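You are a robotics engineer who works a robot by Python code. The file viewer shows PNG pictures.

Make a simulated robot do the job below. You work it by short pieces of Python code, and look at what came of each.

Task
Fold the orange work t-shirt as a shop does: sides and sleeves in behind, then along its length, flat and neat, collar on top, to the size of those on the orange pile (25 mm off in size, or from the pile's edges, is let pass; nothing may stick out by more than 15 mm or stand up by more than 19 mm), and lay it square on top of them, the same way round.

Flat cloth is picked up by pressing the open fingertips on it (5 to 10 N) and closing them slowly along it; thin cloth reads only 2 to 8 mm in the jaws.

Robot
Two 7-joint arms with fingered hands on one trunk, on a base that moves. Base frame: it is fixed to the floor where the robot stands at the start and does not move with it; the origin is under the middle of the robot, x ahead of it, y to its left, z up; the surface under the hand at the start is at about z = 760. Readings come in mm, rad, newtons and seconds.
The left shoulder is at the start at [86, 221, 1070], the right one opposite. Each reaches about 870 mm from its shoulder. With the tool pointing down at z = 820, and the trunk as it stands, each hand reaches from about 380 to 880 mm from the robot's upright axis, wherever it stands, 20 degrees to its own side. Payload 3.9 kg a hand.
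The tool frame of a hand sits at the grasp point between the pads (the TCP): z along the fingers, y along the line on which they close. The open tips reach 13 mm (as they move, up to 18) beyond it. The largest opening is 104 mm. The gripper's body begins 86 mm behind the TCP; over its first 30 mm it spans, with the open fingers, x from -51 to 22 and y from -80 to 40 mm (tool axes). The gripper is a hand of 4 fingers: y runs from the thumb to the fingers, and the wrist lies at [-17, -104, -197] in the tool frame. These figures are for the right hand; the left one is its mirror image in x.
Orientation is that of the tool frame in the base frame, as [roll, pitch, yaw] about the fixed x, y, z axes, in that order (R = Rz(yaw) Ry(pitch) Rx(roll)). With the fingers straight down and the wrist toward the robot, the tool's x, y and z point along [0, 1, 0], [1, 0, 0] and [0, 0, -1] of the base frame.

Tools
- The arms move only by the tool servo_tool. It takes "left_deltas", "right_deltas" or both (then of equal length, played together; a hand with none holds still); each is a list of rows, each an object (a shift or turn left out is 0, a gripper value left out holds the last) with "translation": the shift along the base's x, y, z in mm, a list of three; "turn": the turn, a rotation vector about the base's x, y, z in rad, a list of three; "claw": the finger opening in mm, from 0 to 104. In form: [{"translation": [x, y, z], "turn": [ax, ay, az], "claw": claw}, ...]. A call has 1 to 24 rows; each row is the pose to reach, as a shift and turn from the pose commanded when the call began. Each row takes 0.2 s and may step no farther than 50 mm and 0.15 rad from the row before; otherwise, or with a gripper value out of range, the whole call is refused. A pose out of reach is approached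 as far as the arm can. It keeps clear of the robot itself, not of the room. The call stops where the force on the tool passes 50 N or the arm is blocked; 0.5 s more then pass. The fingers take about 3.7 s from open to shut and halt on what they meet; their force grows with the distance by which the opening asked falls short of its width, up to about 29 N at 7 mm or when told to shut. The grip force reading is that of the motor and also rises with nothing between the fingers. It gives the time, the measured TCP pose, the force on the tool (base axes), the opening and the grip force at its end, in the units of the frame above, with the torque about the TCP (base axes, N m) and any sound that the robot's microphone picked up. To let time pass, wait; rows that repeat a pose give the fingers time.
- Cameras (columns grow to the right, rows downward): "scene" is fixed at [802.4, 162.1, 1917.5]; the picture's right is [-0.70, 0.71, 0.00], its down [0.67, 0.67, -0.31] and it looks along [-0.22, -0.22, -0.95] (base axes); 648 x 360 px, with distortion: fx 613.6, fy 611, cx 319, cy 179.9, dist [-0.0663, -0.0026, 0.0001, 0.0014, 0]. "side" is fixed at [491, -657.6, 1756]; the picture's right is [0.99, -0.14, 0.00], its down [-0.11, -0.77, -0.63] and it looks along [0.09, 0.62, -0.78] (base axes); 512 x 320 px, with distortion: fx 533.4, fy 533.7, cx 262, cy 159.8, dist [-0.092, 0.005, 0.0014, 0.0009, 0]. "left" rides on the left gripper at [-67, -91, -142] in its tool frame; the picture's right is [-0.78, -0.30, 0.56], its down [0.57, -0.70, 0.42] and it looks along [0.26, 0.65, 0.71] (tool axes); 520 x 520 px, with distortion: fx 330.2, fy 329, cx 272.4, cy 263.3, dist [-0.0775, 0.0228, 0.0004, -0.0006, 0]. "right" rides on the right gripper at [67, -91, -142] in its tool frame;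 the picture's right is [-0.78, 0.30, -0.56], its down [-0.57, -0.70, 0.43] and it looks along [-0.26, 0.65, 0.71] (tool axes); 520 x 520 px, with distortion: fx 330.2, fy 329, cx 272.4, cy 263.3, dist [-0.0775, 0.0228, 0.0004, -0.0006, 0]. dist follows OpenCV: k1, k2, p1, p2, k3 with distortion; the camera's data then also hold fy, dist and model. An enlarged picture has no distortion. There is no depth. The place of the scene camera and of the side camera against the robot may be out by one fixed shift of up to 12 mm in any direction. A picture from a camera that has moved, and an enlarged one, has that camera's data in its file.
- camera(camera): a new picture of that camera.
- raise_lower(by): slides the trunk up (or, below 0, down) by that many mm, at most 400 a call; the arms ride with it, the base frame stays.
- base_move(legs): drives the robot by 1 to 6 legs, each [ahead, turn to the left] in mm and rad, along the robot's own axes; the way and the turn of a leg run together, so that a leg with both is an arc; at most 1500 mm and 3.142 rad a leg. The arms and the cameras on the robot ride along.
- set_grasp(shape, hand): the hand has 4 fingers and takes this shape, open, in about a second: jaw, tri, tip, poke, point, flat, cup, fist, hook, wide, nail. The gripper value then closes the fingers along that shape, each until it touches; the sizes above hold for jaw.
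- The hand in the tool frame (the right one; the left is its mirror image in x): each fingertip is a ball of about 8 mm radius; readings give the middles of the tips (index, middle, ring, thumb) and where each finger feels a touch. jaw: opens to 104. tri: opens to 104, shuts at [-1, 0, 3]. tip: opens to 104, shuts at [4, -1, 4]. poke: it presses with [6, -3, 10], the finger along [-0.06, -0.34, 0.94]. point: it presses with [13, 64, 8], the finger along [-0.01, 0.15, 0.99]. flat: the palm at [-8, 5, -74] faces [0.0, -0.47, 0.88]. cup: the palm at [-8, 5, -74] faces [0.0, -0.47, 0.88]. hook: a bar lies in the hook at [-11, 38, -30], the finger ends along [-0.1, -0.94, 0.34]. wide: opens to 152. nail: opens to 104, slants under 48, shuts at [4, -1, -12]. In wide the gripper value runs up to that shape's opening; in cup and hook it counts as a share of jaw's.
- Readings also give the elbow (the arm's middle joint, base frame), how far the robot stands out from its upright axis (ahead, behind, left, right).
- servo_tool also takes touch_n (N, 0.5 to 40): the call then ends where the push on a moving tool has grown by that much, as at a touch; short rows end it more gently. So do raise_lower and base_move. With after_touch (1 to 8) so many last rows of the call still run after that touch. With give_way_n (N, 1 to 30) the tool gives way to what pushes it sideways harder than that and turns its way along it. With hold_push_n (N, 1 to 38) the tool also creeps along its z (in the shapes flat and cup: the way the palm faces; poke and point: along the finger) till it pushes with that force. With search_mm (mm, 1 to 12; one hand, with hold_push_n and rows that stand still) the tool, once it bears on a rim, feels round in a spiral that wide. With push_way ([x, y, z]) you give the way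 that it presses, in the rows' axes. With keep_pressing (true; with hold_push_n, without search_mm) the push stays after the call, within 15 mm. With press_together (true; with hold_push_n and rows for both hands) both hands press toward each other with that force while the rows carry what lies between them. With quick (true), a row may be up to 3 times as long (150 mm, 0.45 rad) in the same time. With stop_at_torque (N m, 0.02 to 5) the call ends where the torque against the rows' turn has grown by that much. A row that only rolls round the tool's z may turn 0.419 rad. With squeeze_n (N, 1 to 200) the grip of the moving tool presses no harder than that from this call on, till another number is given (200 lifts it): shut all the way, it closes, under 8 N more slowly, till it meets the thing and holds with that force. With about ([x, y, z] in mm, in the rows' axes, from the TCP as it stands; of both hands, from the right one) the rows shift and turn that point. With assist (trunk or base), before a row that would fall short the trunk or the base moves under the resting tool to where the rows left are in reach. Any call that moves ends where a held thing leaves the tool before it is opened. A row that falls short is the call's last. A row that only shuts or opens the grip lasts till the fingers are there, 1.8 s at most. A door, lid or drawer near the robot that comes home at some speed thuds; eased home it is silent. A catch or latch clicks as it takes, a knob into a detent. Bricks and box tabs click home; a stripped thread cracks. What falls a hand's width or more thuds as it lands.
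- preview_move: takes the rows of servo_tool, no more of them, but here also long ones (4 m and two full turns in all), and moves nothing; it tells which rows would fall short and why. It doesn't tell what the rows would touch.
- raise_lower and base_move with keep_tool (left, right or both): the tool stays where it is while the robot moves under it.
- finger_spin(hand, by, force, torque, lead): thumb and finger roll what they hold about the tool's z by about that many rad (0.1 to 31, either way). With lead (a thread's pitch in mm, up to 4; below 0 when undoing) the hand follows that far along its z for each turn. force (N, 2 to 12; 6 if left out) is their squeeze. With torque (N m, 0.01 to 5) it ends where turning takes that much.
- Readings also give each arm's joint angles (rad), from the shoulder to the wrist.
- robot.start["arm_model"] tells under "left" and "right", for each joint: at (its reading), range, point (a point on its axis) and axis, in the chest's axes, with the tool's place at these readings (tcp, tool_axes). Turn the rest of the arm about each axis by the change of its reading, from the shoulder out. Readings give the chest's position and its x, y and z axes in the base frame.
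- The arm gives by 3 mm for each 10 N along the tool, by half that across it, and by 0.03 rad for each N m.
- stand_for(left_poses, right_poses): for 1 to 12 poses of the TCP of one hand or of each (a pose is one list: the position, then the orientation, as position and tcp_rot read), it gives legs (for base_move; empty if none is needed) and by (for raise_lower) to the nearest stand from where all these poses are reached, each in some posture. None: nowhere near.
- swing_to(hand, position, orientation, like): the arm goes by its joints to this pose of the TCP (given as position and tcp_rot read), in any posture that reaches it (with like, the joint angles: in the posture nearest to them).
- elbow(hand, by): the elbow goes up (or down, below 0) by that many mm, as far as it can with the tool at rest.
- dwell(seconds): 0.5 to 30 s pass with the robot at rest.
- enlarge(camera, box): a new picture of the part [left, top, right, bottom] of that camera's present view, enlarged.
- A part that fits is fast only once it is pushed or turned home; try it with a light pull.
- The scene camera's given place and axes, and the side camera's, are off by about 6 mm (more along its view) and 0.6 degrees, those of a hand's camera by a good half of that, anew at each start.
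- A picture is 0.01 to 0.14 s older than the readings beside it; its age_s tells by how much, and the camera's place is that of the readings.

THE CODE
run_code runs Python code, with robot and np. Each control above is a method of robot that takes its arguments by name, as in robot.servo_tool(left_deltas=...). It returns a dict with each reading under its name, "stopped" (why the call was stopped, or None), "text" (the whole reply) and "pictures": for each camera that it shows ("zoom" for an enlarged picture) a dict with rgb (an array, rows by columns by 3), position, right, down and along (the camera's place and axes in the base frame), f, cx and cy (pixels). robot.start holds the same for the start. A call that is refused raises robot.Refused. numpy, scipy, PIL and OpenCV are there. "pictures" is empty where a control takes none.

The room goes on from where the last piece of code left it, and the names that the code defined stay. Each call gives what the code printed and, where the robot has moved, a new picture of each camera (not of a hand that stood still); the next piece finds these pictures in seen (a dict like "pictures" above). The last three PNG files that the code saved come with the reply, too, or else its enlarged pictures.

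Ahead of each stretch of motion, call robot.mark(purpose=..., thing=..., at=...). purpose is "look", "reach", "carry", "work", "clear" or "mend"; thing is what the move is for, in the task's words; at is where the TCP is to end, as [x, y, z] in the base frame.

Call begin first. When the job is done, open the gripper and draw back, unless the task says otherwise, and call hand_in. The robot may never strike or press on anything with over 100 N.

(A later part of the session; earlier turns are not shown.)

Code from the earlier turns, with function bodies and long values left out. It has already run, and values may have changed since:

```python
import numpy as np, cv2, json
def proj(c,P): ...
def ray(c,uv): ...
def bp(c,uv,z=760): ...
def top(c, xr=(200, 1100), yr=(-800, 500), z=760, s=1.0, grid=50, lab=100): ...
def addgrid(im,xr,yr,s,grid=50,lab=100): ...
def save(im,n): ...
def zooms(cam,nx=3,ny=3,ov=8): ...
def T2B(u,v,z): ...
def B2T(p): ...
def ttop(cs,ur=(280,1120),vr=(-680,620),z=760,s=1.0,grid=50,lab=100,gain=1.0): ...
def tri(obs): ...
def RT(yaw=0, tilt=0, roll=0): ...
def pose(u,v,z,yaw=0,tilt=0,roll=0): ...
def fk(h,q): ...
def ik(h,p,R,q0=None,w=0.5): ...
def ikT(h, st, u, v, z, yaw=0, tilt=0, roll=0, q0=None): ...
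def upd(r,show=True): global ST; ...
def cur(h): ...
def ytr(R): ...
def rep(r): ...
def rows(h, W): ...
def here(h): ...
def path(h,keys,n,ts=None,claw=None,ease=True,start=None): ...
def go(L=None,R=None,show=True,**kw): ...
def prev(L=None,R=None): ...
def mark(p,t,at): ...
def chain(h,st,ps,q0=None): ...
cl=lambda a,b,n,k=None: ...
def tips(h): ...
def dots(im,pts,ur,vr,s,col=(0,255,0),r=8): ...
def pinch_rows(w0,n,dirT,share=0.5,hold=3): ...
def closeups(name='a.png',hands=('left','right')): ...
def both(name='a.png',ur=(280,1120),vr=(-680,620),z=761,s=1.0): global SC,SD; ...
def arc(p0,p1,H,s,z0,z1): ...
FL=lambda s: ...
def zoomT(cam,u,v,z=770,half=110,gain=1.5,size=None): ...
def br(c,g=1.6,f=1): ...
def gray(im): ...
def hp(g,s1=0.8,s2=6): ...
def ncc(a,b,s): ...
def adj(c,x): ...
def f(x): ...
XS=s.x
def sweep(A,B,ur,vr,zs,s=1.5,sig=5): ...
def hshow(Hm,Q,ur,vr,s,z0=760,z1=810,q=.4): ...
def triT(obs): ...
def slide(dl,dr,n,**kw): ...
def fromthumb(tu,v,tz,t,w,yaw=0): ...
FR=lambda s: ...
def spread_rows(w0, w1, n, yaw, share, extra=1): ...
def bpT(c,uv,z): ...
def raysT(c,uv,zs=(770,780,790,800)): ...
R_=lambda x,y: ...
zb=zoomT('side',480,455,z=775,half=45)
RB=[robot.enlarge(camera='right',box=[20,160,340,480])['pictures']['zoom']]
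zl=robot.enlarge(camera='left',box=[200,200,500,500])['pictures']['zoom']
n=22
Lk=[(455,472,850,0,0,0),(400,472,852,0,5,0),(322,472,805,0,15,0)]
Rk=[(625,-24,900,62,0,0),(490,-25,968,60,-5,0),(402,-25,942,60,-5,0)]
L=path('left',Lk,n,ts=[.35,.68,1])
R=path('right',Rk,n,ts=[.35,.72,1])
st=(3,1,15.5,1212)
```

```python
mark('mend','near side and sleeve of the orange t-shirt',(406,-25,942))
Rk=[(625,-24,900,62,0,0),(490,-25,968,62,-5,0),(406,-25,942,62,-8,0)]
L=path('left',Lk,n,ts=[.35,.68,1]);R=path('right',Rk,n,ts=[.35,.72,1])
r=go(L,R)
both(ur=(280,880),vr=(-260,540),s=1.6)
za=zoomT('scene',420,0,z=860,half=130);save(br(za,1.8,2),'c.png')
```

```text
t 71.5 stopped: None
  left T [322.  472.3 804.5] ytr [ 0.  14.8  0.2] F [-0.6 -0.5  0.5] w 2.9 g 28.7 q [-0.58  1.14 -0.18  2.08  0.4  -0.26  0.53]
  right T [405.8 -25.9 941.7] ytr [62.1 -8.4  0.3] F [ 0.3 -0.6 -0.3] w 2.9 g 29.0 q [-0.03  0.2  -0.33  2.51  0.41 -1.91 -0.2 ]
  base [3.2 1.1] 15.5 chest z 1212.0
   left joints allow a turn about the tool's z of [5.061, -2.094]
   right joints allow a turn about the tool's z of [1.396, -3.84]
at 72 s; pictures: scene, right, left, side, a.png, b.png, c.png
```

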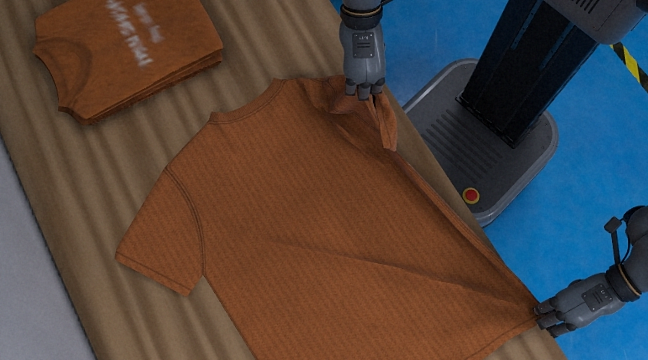

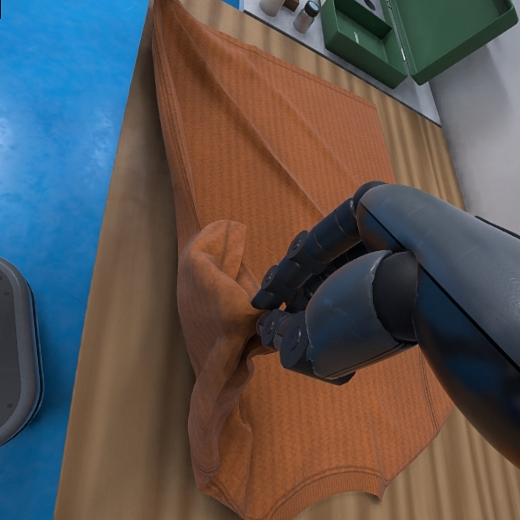

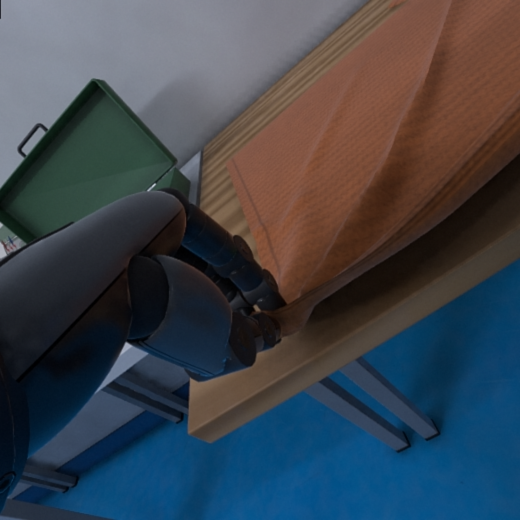

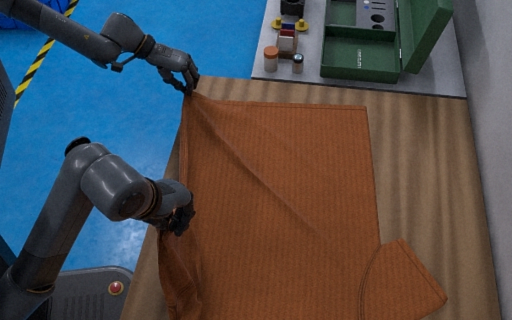

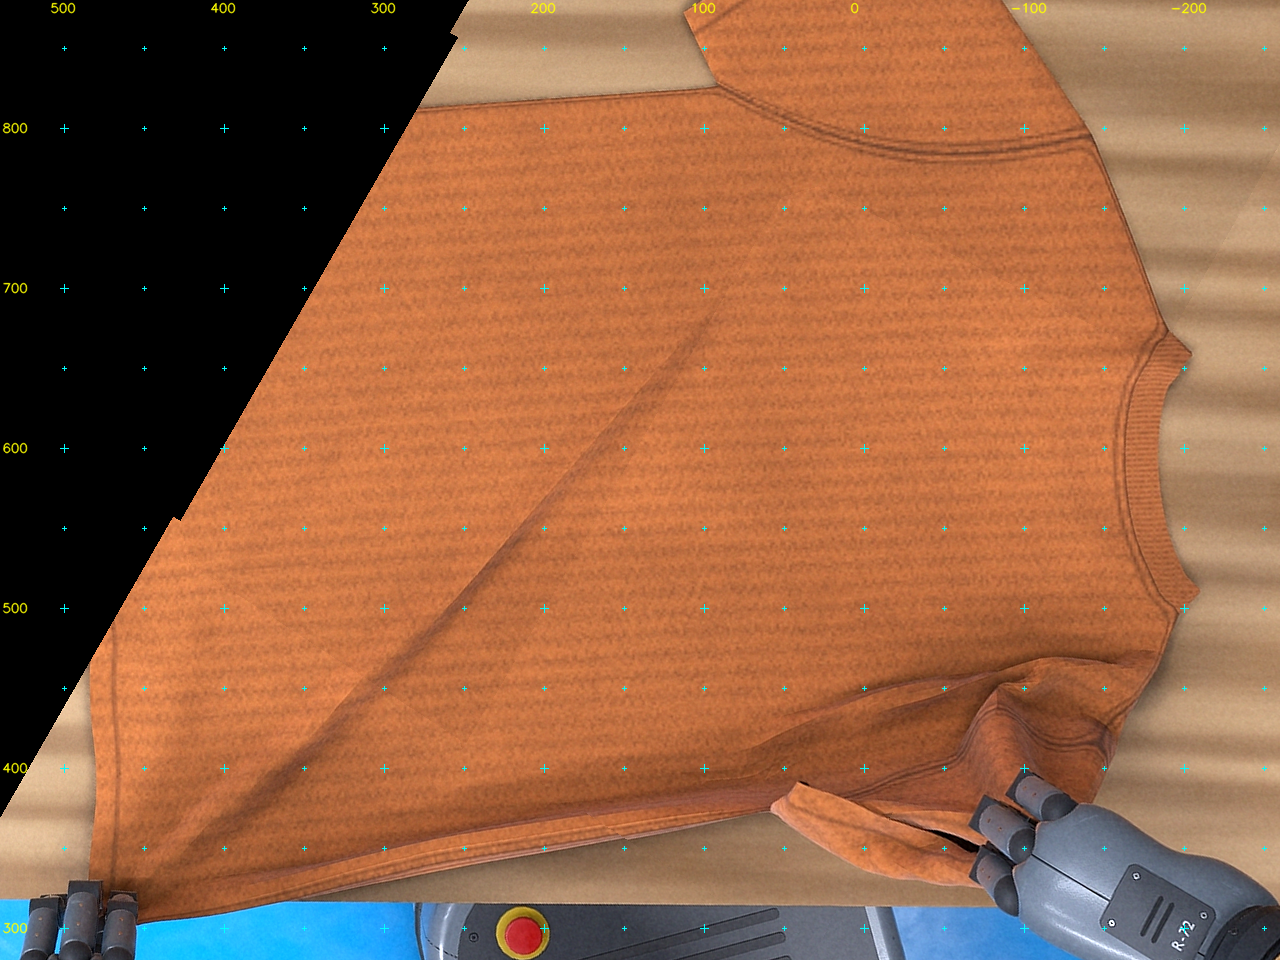

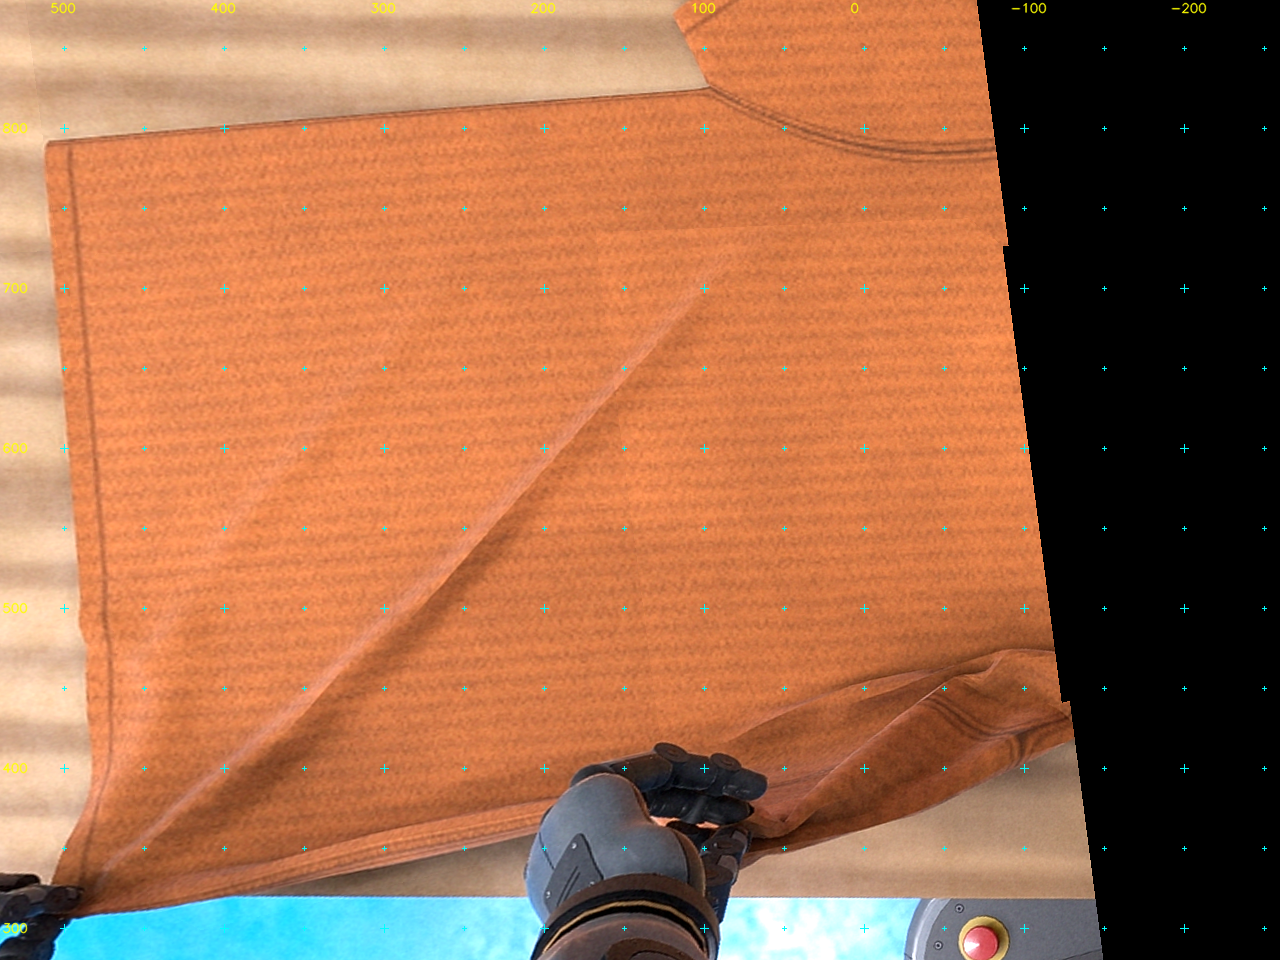

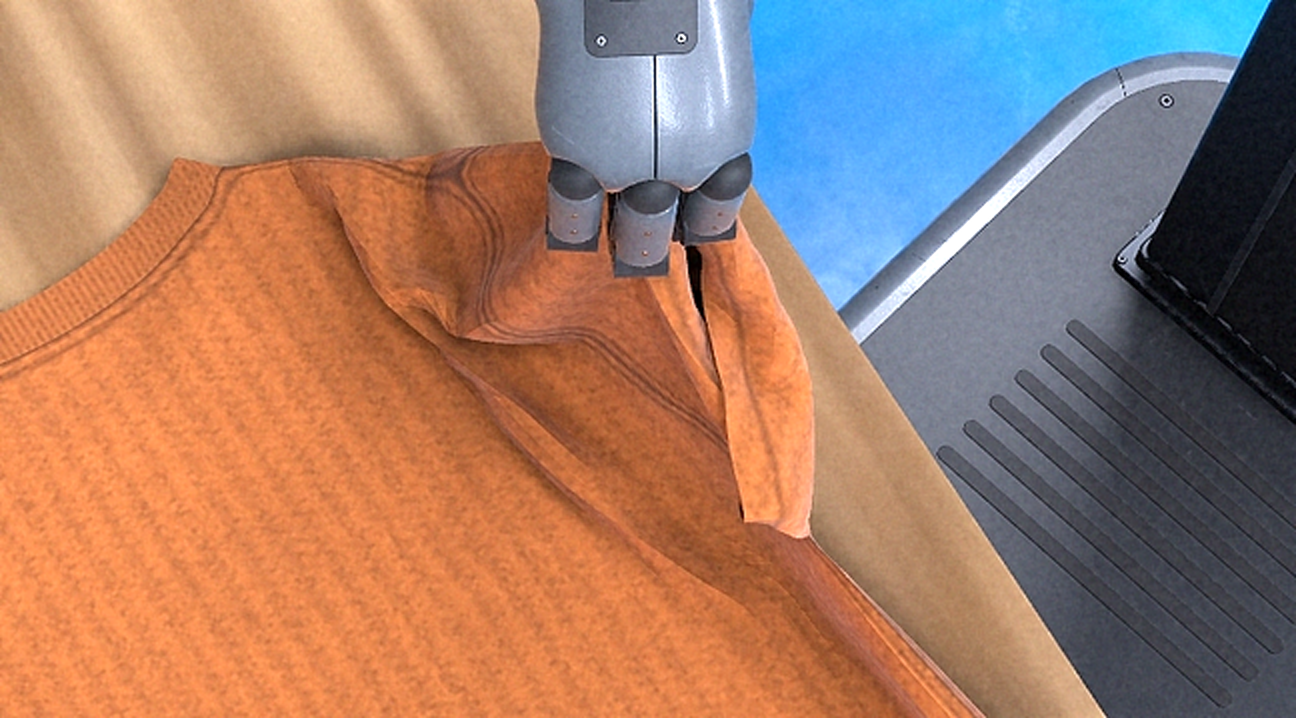

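```python
zr=robot.enlarge(camera='right',box=[160,200,320,360])['pictures']['zoom'];zr2=robot.enlarge(camera='right',box=[140,320,340,520])['pictures']['zoom']
save(np.hstack([br(zr,1.7,1.5),br(zr2,1.8,1.5)]),'a.png')
zb=zoomT('side',400,-10,z=860,half=110);save(br(zb,1.9,2),'b.png')
c=robot.camera(camera='left')['pictures']['left'];print(proj(c,T2B(406,-25,900)))
zl=robot.enlarge(camera='left',box=[280,330,460,500])['pictures']['zoom'];save(br(zl,1.8,1.2),'c.png')
print('leg feet',bpT(c,(403,450),0),bpT(c,(432,437),0))
```

```text
[ -10000.         -126592.99041799]
leg feet [536.7 638.6   0. ] [534.5 557.1   0. ]
at 72 s; pictures: a.png, b.png, c.png
```

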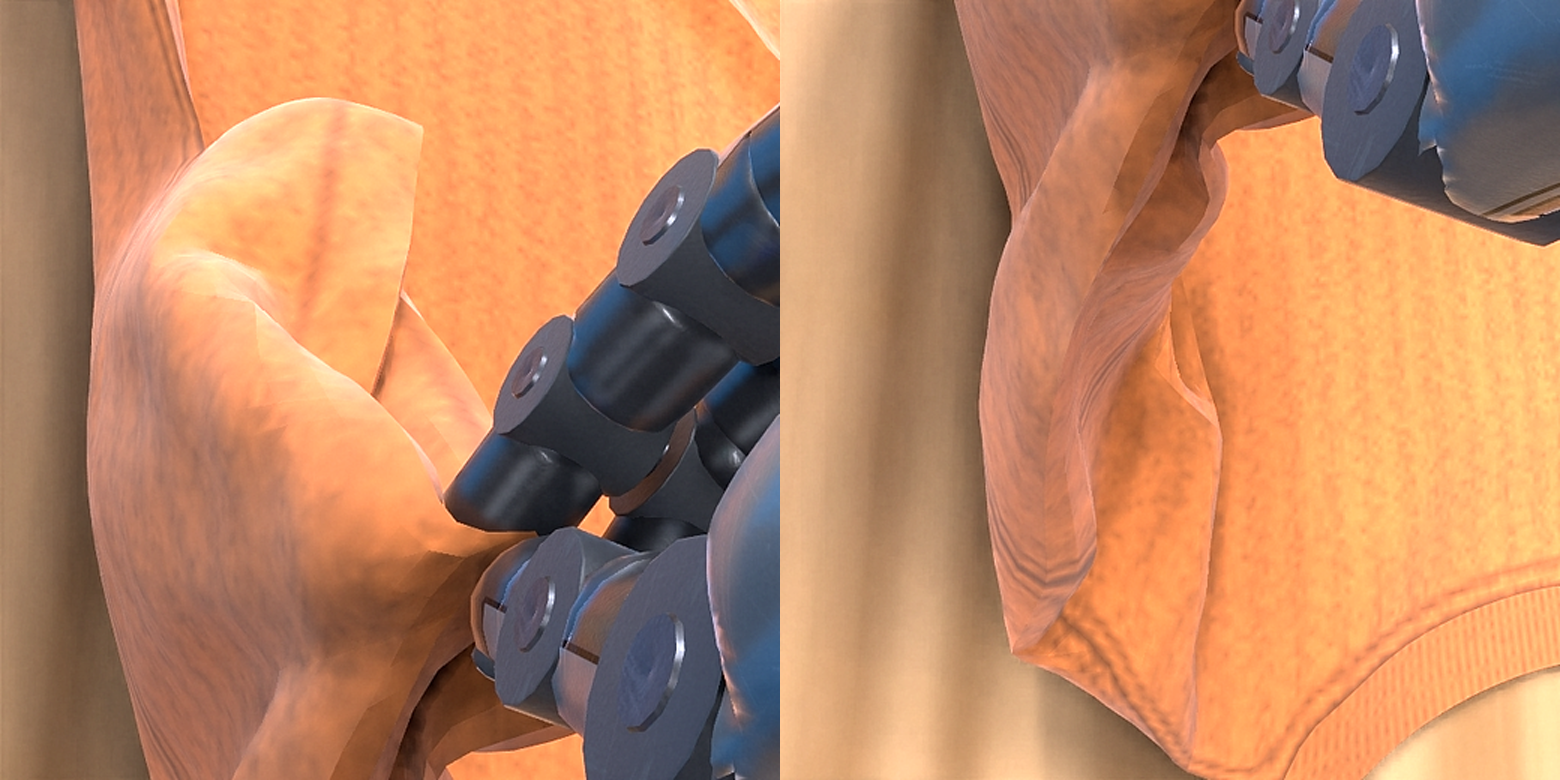

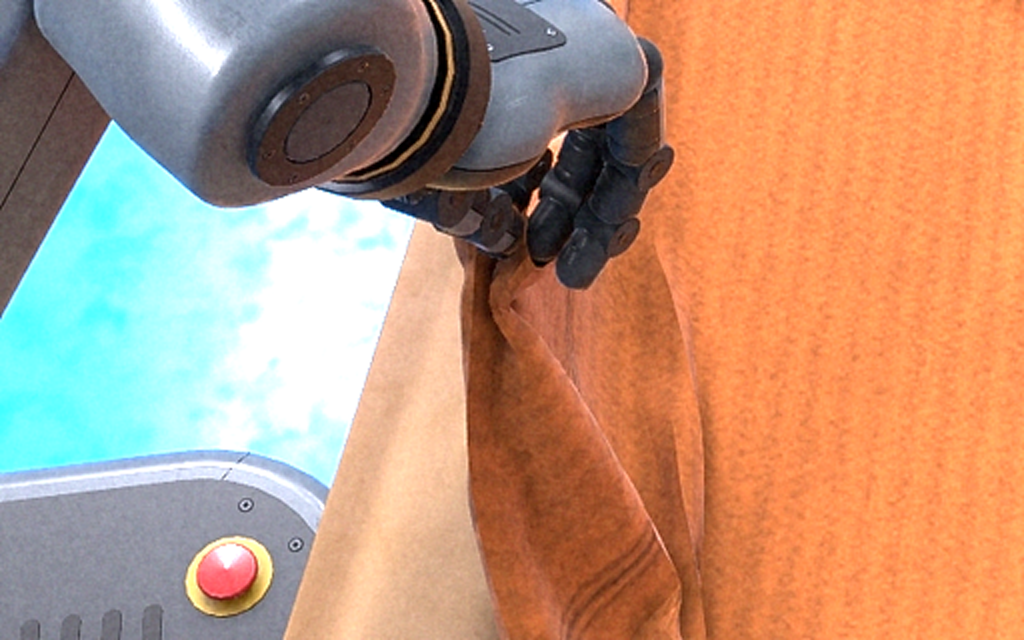

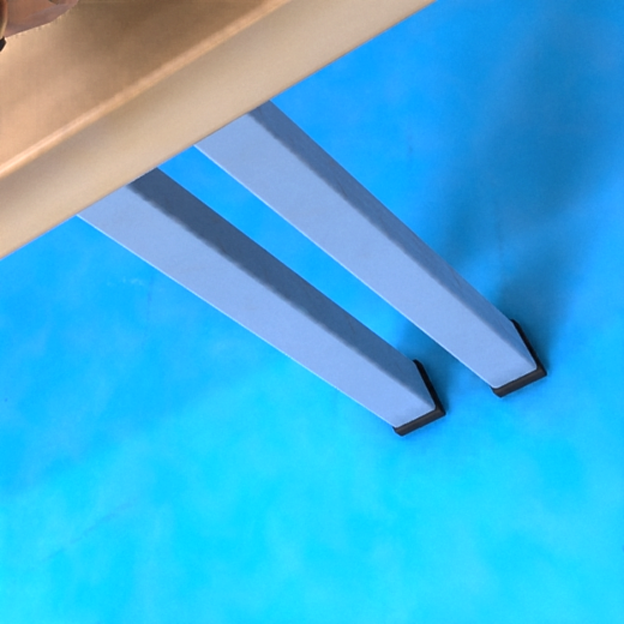

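```python
for o in [(62,-8,0),(40,-25,0),(62,-30,0),(90,-10,0),(20,-30,0),(62,-10,25),(62,-10,-25)]:
    print(o);prev(None,path('right',[(330,-15,905)+o,(235,-10,840)+o],12))
```

```text
(62, -8, 0)
right hand would fall short: row 3, 4, 5, 6, 7, 8, 9, 10, 11, 12 (row 3: the arm would meet the robot's body; short by 10.0 mm and 0.0 rad; the last pose is in reach with the trunk moved by 50.0 mm; with assist the robot looks for a place from which the rows are in reach)
right fingertips at the last pose, as now bent (base frame): [[226.0, -59.0, 835.0], [237.0, -74.0, 835.0], [249.0, -90.0, 840.0], [225.0, -72.0, 841.0]]
(40, -25, 0)
right hand would fall short: row 6, 7, 9, 10, 11, 12 (row 6: joint 4, 6 at its end (1 is at the shoulder); short by 20.0 mm and 0.052 rad; another posture of the arm reaches the last pose; with assist the robot looks for a place from which the rows are in reach)
right fingertips at the last pose, as now bent (base frame): [[229.0, -61.0, 832.0], [234.0, -80.0, 833.0], [240.0, -98.0, 839.0], [225.0, -72.0, 841.0]]
(62, -30, 0)
right hand would fall short: row 11, 12 (row 11: the arm would meet the robot's body; short by 11.0 mm and 0.0 rad; the last pose is in reach with the trunk moved by -50.0 mm; with assist the robot looks for a place from which the rows are in reach)
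right fingertips at the last pose, as now bent (base frame): [[224.0, -61.0, 831.0], [236.0, -76.0, 833.0], [249.0, -90.0, 838.0], [225.0, -71.0, 841.0]]
(90, -10, 0)
right hand would fall short: row 5, 6, 7, 8, 9, 10, 11, 12 (row 5: joint 4, 6 at its end (1 is at the shoulder); short by 18.0 mm and 0.087 rad; another posture of the arm reaches the last pose; with assist the robot looks for a place from which the rows are in reach)
right fingertips at the last pose, as now bent (base frame): [[219.0, -60.0, 834.0], [237.0, -68.0, 835.0], [254.0, -76.0, 840.0], [224.0, -72.0, 841.0]]
(20, -30, 0)
right hand would fall short: row 7, 8, 9, 10, 11, 12 (row 7: joint 4, 6 at its end (1 is at the shoulder); short by 21.0 mm and 0.035 rad; another posture of the arm reaches the last pose; with assist the robot looks for a place from which the rows are in reach)
right fingertips at the last pose, as now bent (base frame): [[231.0, -63.0, 831.0], [230.0, -82.0, 833.0], [230.0, -101.0, 838.0], [225.0, -72.0, 841.0]]
(62, -10, 25)
right hand would fall short: row 8, 9, 10, 11, 12 (row 8: the arm would meet the robot's body; short by 9.0 mm and 0.0 rad; another posture of the arm reaches the last pose; with assist the robot looks for a place from which the rows are in reach)
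right fingertips at the last pose, as now bent (base frame): [[225.0, -58.0, 838.0], [235.0, -73.0, 831.0], [245.0, -89.0, 827.0], [225.0, -72.0, 841.0]]
(62, -10, -25)
right hand would fall short: row 3, 4, 5, 6, 7, 8, 9, 10, 11, 12 (row 3: the arm would meet the robot's body; short by 8.0 mm and 0.07 rad; the last pose is in reach with the trunk moved by 50.0 mm; with assist the robot looks for a place from which the rows are in reach)
right fingertips at the last pose, as now bent (base frame): [[227.0, -61.0, 831.0], [238.0, -74.0, 840.0], [248.0, -86.0, 852.0], [224.0, -71.0, 841.0]]
at 72 s; pictures: scene, side
```

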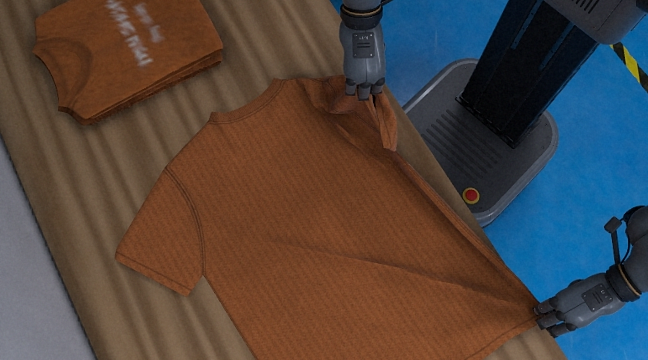

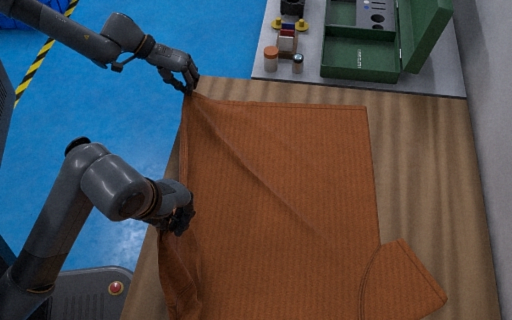

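```python
mark('mend','near side and sleeve of the orange t-shirt',(235,-20,840))
upd(robot.raise_lower(by=85,keep_tool='both'),False)
n=14
R=path('right',[(320,-22,900,62,-10,0),(235,-20,838,62,-10,0)],n)
L=path('left',[(320,476,798,0,15,0)],n)
p=robot.preview_move(left_deltas=rows('left',L),right_deltas=rows('right',R));print(p['text'][:300])
if p['text'].startswith('every'):
    r=go(L,R)
    both(ur=(180,880),vr=(-280,540),s=1.5)
    za=zoomT('scene',340,-20,z=800,half=130);save(br(za,1.8,2),'c.png')
```

```text
every row is in reach
left fingertips at the last pose, as now bent (base frame): [[443.0, 364.0, 798.0], [446.0, 383.0, 798.0], [447.0, 403.0, 800.0], [433.0, 376.0, 798.0]]
right fingertips at the last pose, as now bent (base frame): [[223.0, -69.0, 833.0], [234.0, -84.0, 833.0], [246.0, -99.0, 83
t 77.1 stopped: None
  left T [320.3 475.8 798.6] ytr [-0.4 15.1 -0.2] F [-0.3 -0.2  0.5] w 2.9 g 29.2 q [-0.42  0.99 -0.38  1.79  0.33 -0.11  0.46]
  right T [234.9 -19.8 838.6] ytr [61.6 -9.7  0. ] F [ 0.6 -0.4 -0.2] w 2.9 g 29.4 q [-0.76  0.37 -0.78  2.38 -0.1  -1.1  -0.25]
  base [3.2 1.1] 15.5 chest z 1297.2
   left joints allow a turn about the tool's z of [5.061, -1.047]
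   right joints allow a turn about the tool's z of [0.349, -5.236]
at 78 s; pictures: scene, right, left, side, a.png, b.png, c.png
```

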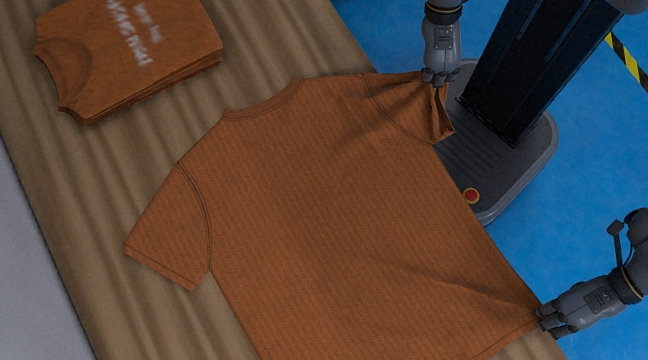

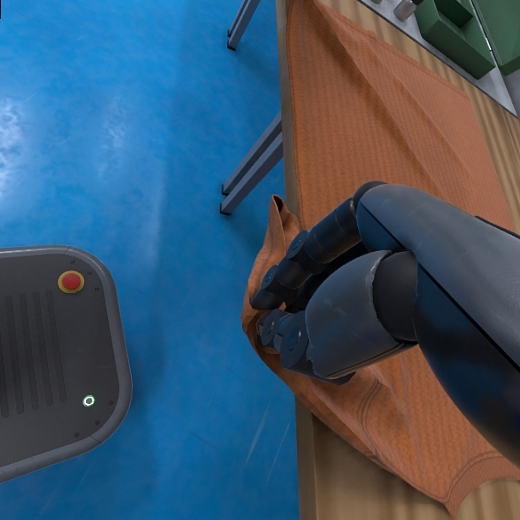

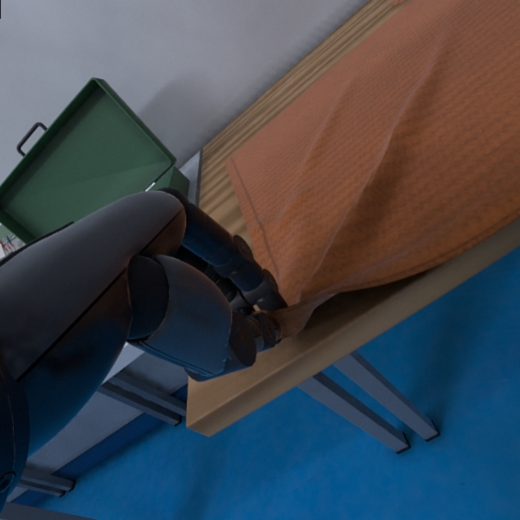

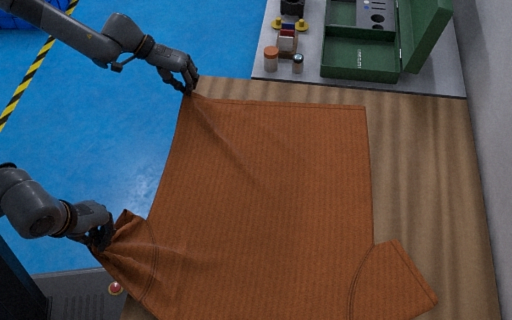

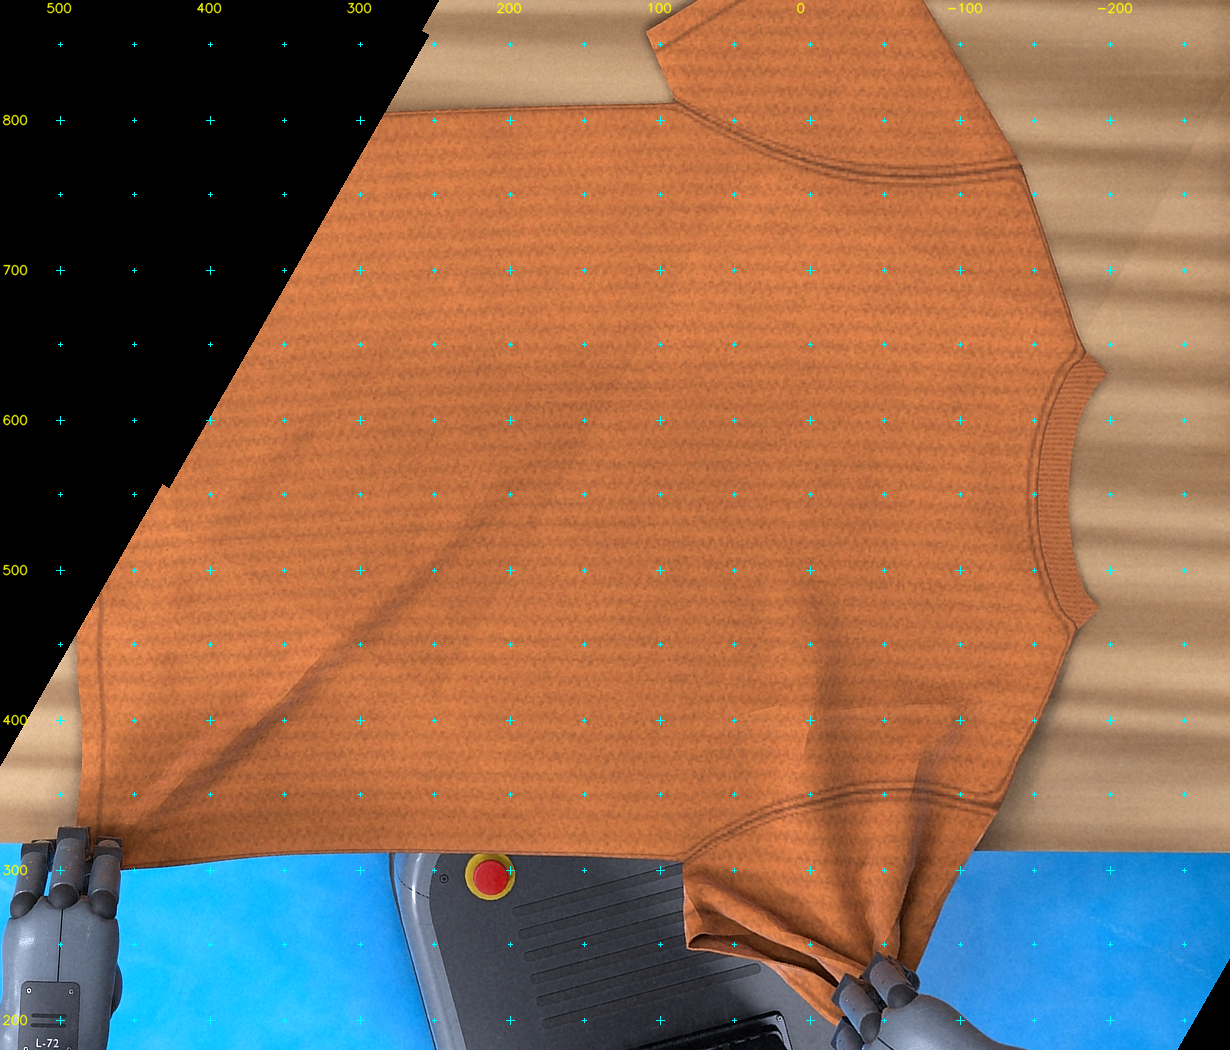

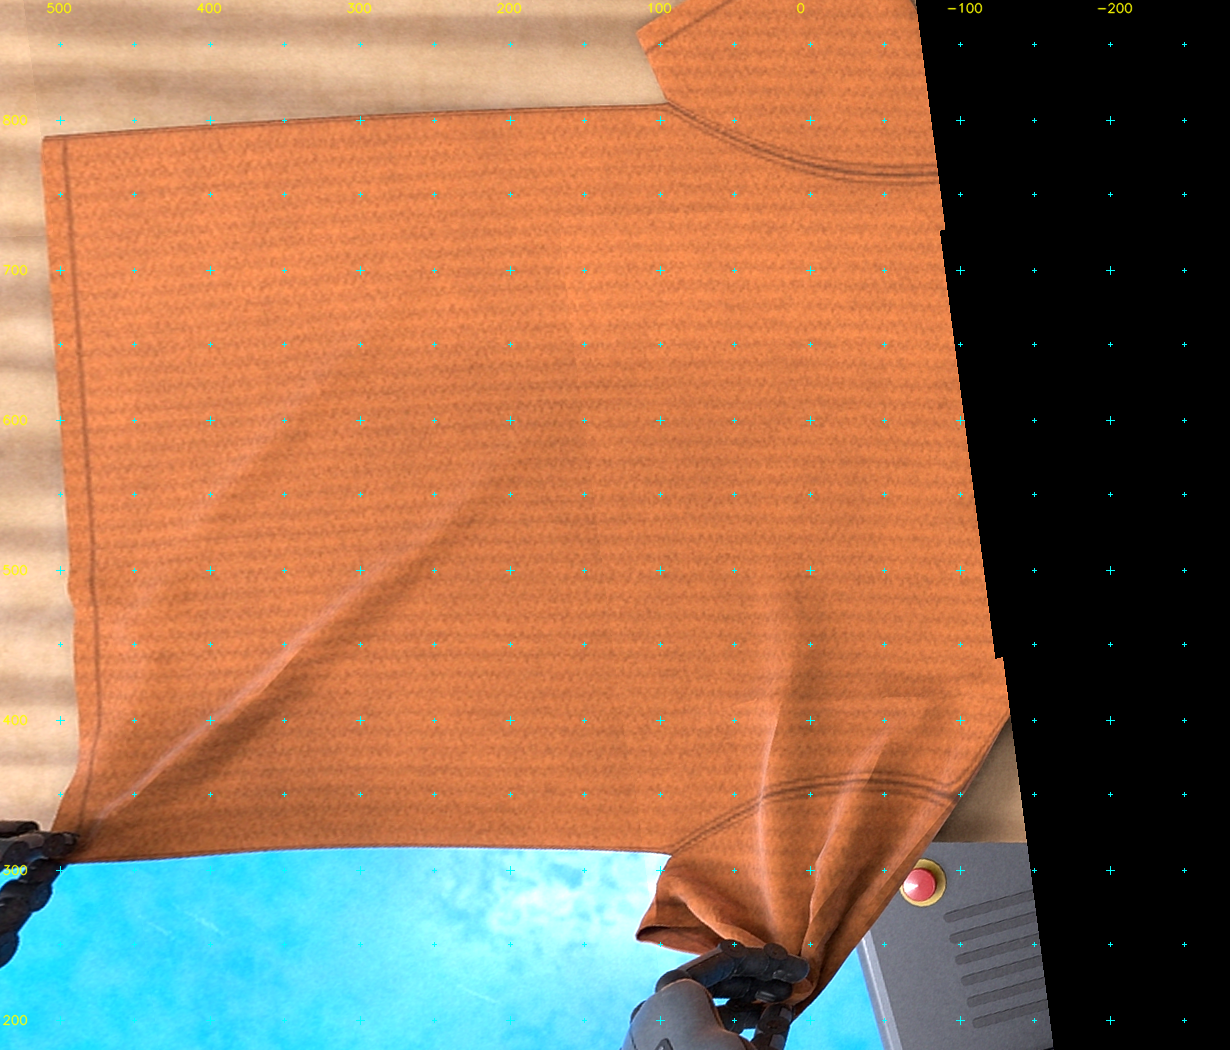

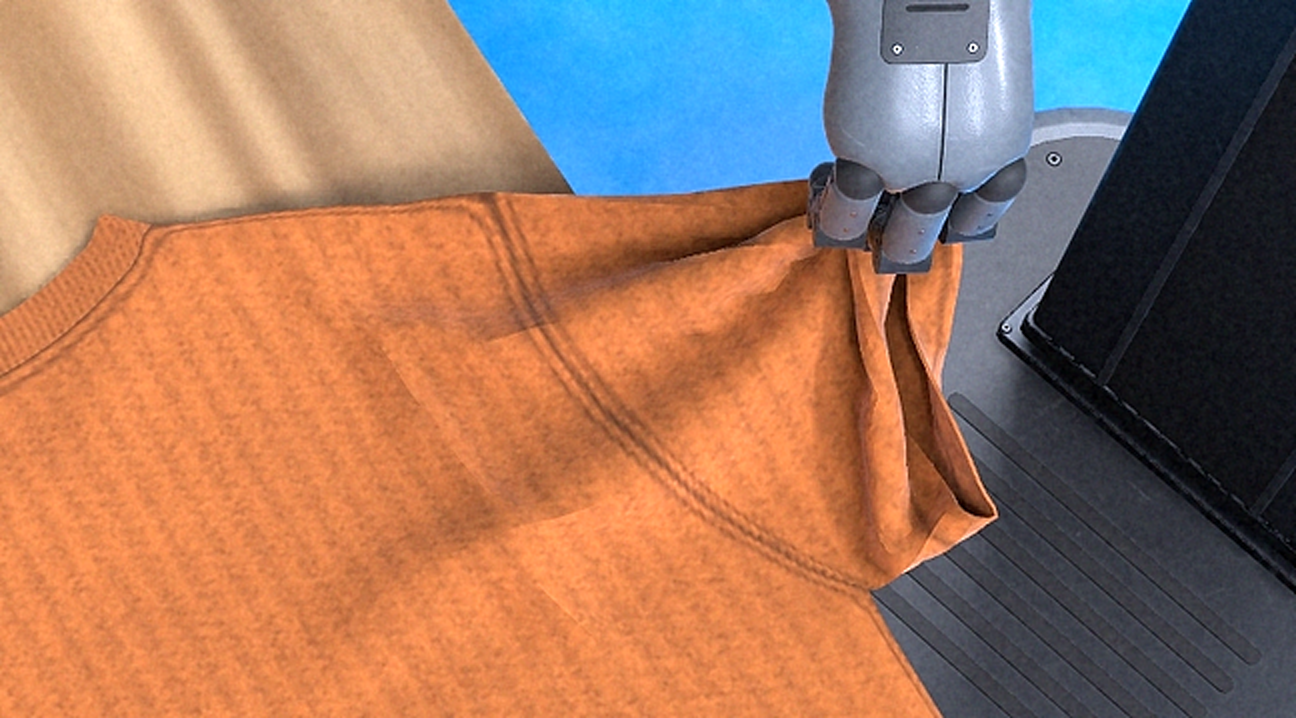

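```python
def arcrows(h,cu,cz,rad,a0,a1,v0,v1,o0,o1,n,dip=0.06,zend=0):
    s=np.arange(1,n+1)/n;s=0.5*s+0.5*s*s*(3-2*s);W=[]
    for k in s:
        a=np.radians(a0+(a1-a0)*k);rr=rad*(1-dip*np.sin(np.pi*k)**0.7) if k<1 else rad
        W.append([cu+rr*np.cos(a),v0+(v1-v0)*k,cz+rr*np.sin(a)]+list(np.array(o0)+(np.array(o1)-np.array(o0))*k)+[None])
    return W
n=24
R=arcrows('right',414,766,193,158,12,-20,-22,(62,-10,0),(72,-5,12),n,dip=0.05)
L=arcrows('left',407,772,91,163,14,476,472,(0,15,0),(0,-26,0),n,dip=0.06)
print(np.round(R[-1][:6]),np.round(L[-1][:6]))
p=robot.preview_move(left_deltas=rows('left',L),right_deltas=rows('right',R));print(p['text'][:400])
if p['text'].startswith('every'):
    mark('work','fold the near side and sleeve of the orange t-shirt in',R[-1])
    r=go(L,R)
    both(ur=(330,880),vr=(-280,540),s=1.5)
    za=zoomT('scene',520,-20,z=780,half=120);save(br(za,1.8,2),'c.png')
```

```text
[603. -22. 806.  72.  -5.  12.] [495. 472. 794.   0. -26.   0.]
every row is in reach
left fingertips at the last pose, as now bent (base frame): [[607.0, 316.0, 786.0], [612.0, 334.0, 788.0], [614.0, 353.0, 792.0], [601.0, 327.0, 795.0]]
right fingertips at the last pose, as now bent (base frame): [[574.0, -167.0, 803.0], [589.0, -179.0, 799.0], [602.0, -194.0, 800.0], [576.0, -181.0, 807.0]]
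t 85.1 stopped: None
  left T [495.4 472.4 794.2] ytr [ -0.  -25.7   0.3] F [ 0.5 -0.1 -0.8] w 2.5 g 28.8 q [ 0.69  0.73 -0.91  1.07  1.06 -1.03  0.11]
  right T [603.2 -22.5 805.8] ytr [72.  -5.2 11.7] F [ 0.2 -0.1  0.1] w 2.9 g 29.1 q [ 1.28  0.77 -2.28  1.1   0.22  0.52  1.48]
  base [3.2 1.1] 15.5 chest z 1298.4
   left joints allow a turn about the tool's z of [0.524, -1.396]
   right joints allow a turn about the tool's z of [2.793, -0.524]
at 85 s; pictures: scene, right, left, side, a.png, b.png, c.png
```

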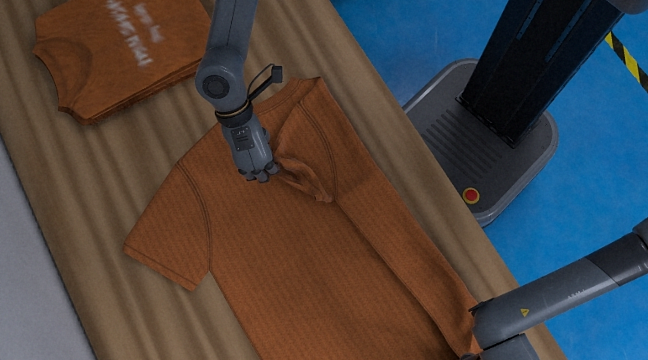

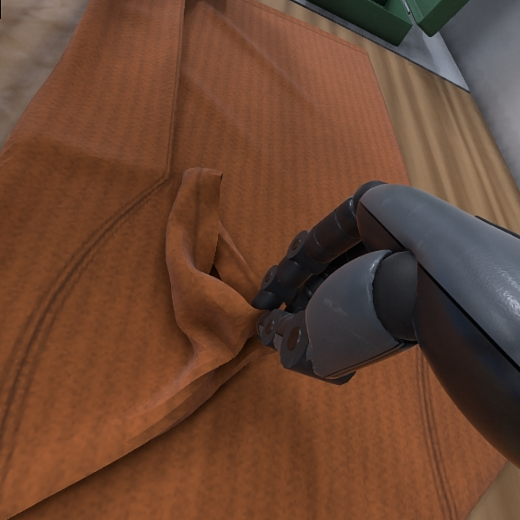

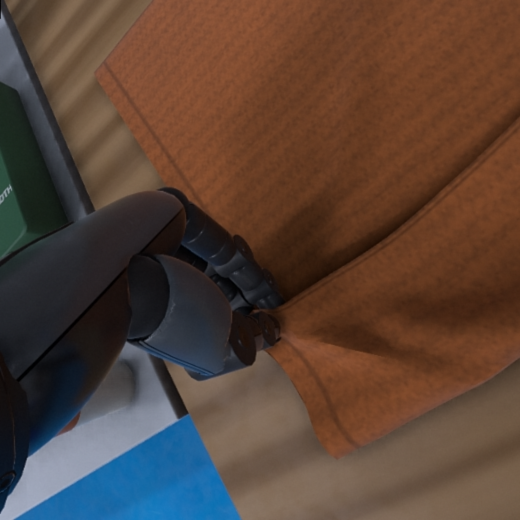

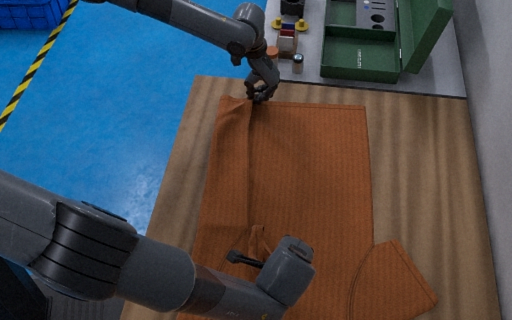

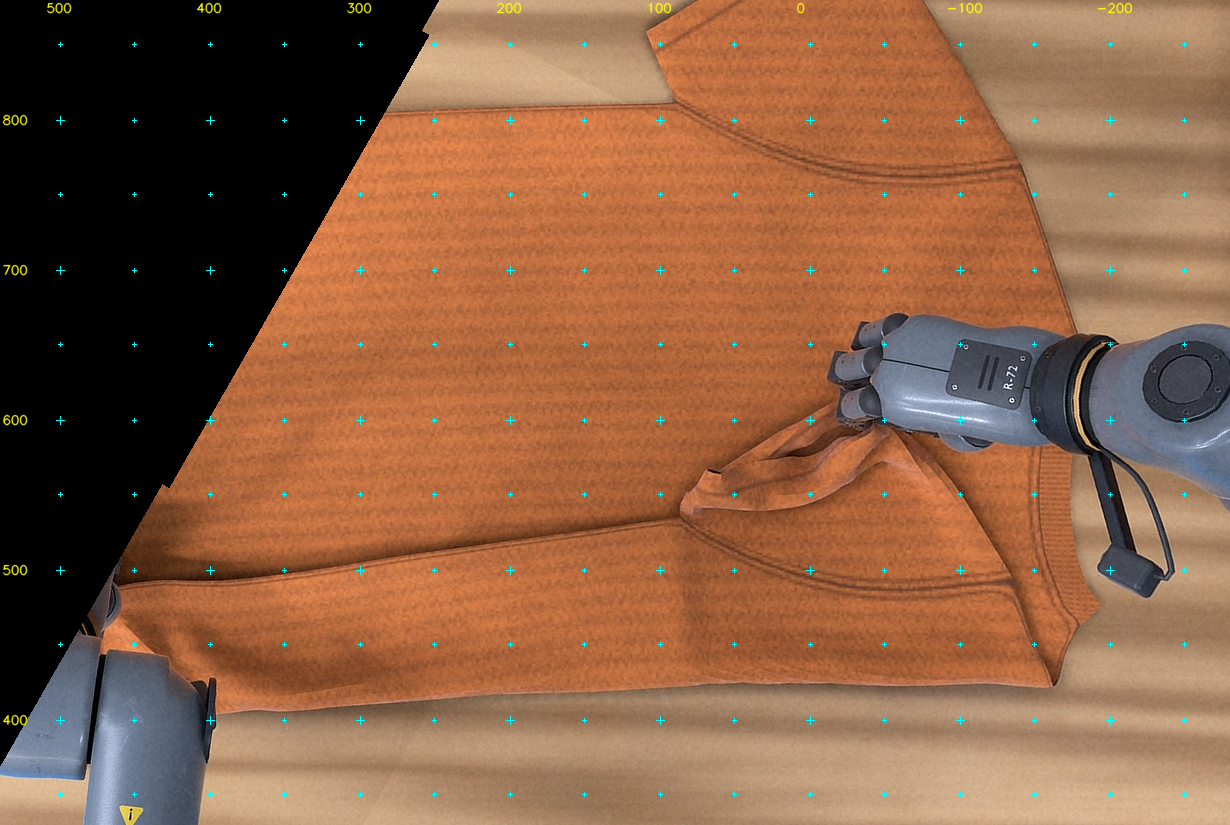

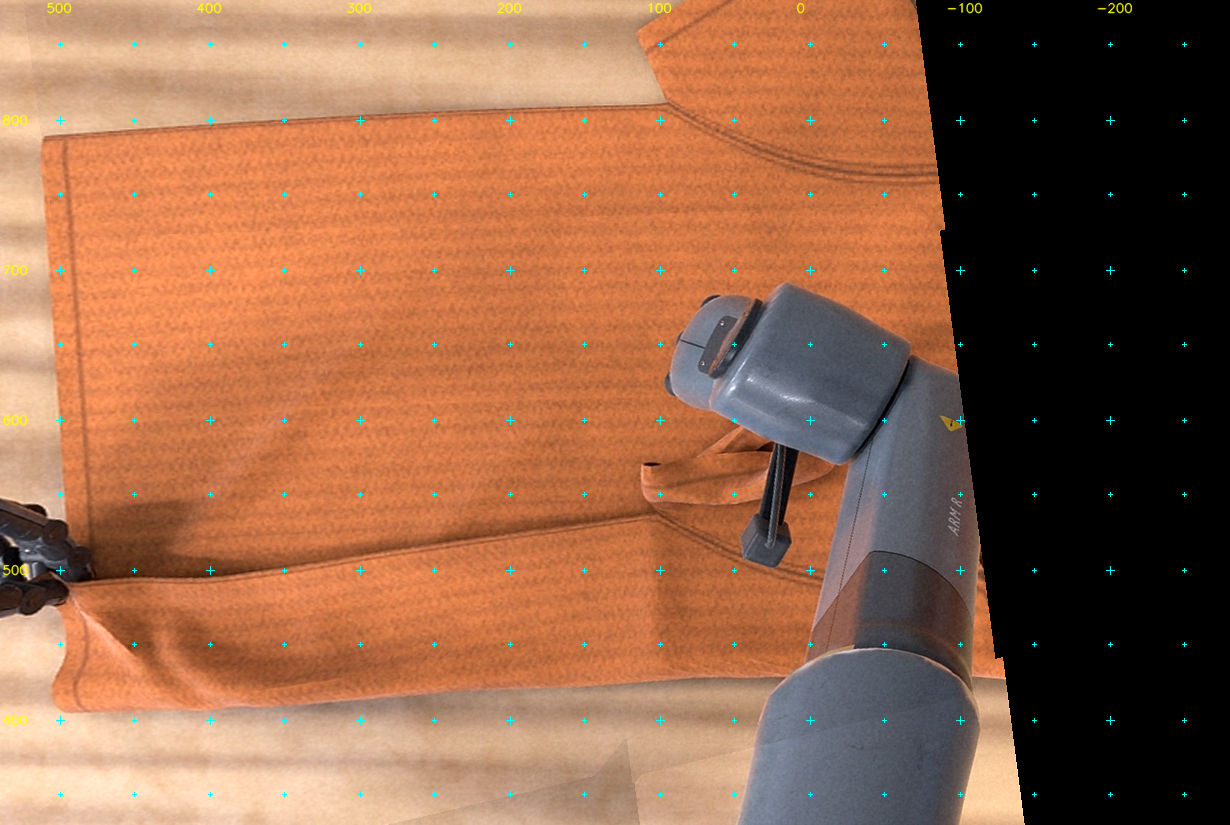

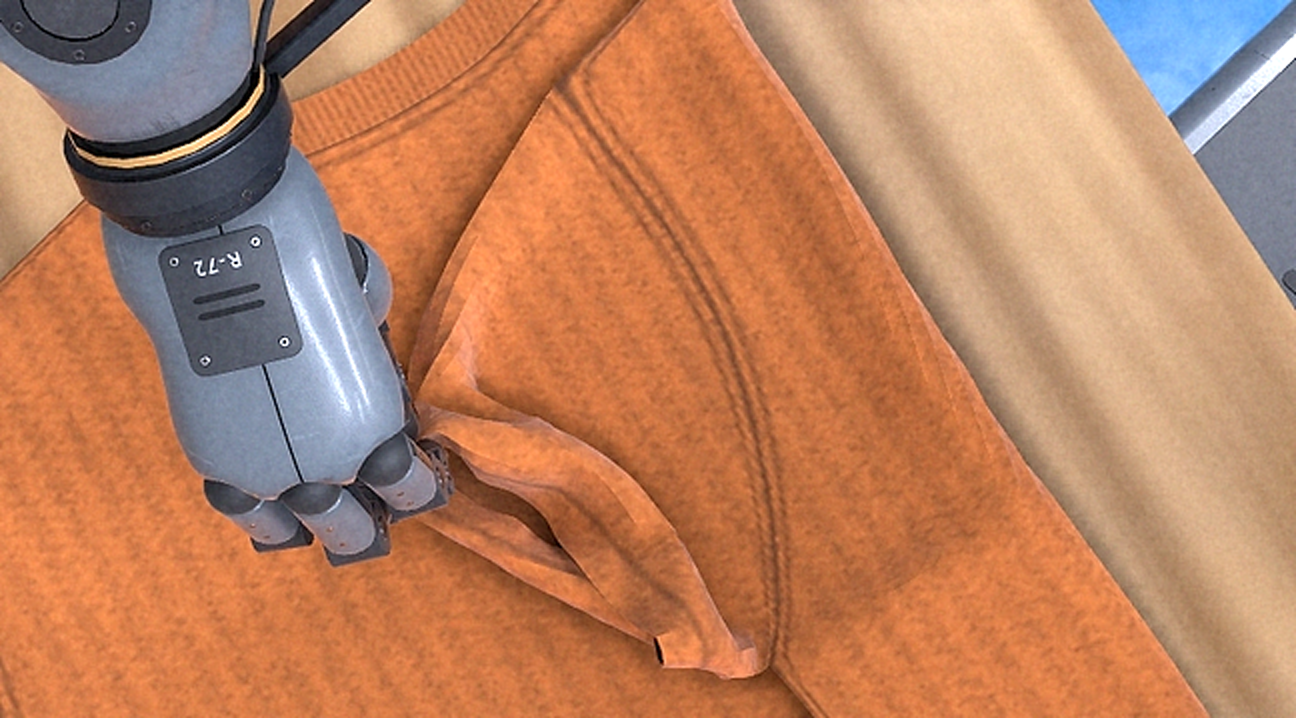

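```python
mark('clear','near side and sleeve of the orange t-shirt',(640,-40,850))
L=path('left',[(499,472,782,0,-26,0)],4);R=path('right',[(605,-26,779,72,-5,12)],4)
for i in range(1,6):
    L.append((499+2.2*i,472,782+0.6*i,0,-26+i,0,3+5*i));R.append((605,-26,779+0.5*i,72,-5,12,3+5*i))
L+=path('left',[(518,472,805,0,-14,0),(520,462,850,0,0,0)],7,claw=28,start=np.array(L[-1][:6],float))
R+=path('right',[(614,-30,808,68,-3,8),(640,-50,850,50,0,0)],7,claw=28,start=np.array(R[-1][:6],float))
r=go(L,R)
both(ur=(330,880),vr=(-280,540),s=1.5)
def hmap(ur,vr,name='c.png',s=2.2,z1=810,extra=None):
    vs=np.arange(vr[0]+60,vr[1]+30,120);us=np.arange(ur[0]+70,ur[1]+20,140)
    A=[];B=[]
    for u in us:
        for v in vs:
            for cam,lst,hf in (('scene',A,105),('side',B,90)):
                try: lst.append(zoomT(cam,u,v,half=hf))
                except Exception as e: pass
    B=adj(B,XS)
    Hm,Q=sweep(A,B,ur,vr,np.arange(756,z1+6,1.),s=s,sig=3.6*s)
    save(np.vstack([ttop(A,ur,vr,772,s,grid=20,gain=1.6),hshow(Hm,Q,ur,vr,s,z1=z1)]),name)
    return Hm,Q
Hm,Q=hmap((390,650),(-130,470))
```

```text
t 89.0 stopped: None
  left T [519.7 461.9 850.2] ytr [-0.1 -0.4  0.1] F [-0.5  0.2  0.3] w 27.0 g 0.0 q [ 0.43  0.94 -0.77  1.51  0.79 -0.68  0.36]
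  right T [639.8 -50.1 850.9] ytr [50.  -0.1  0.3] F [-0.1 -0.2  0. ] w 27.4 g 0.0 q [ 1.25  1.06 -2.06  1.49  0.21 -0.02  1.47]
  base [3.2 1.1] 15.5 chest z 1297.2
   left joints allow a turn about the tool's z of [1.222, -2.443]
   right joints allow a turn about the tool's z of [2.967, -1.396]
at 89 s; pictures: scene, right, left, side, a.png, b.png, c.png
```

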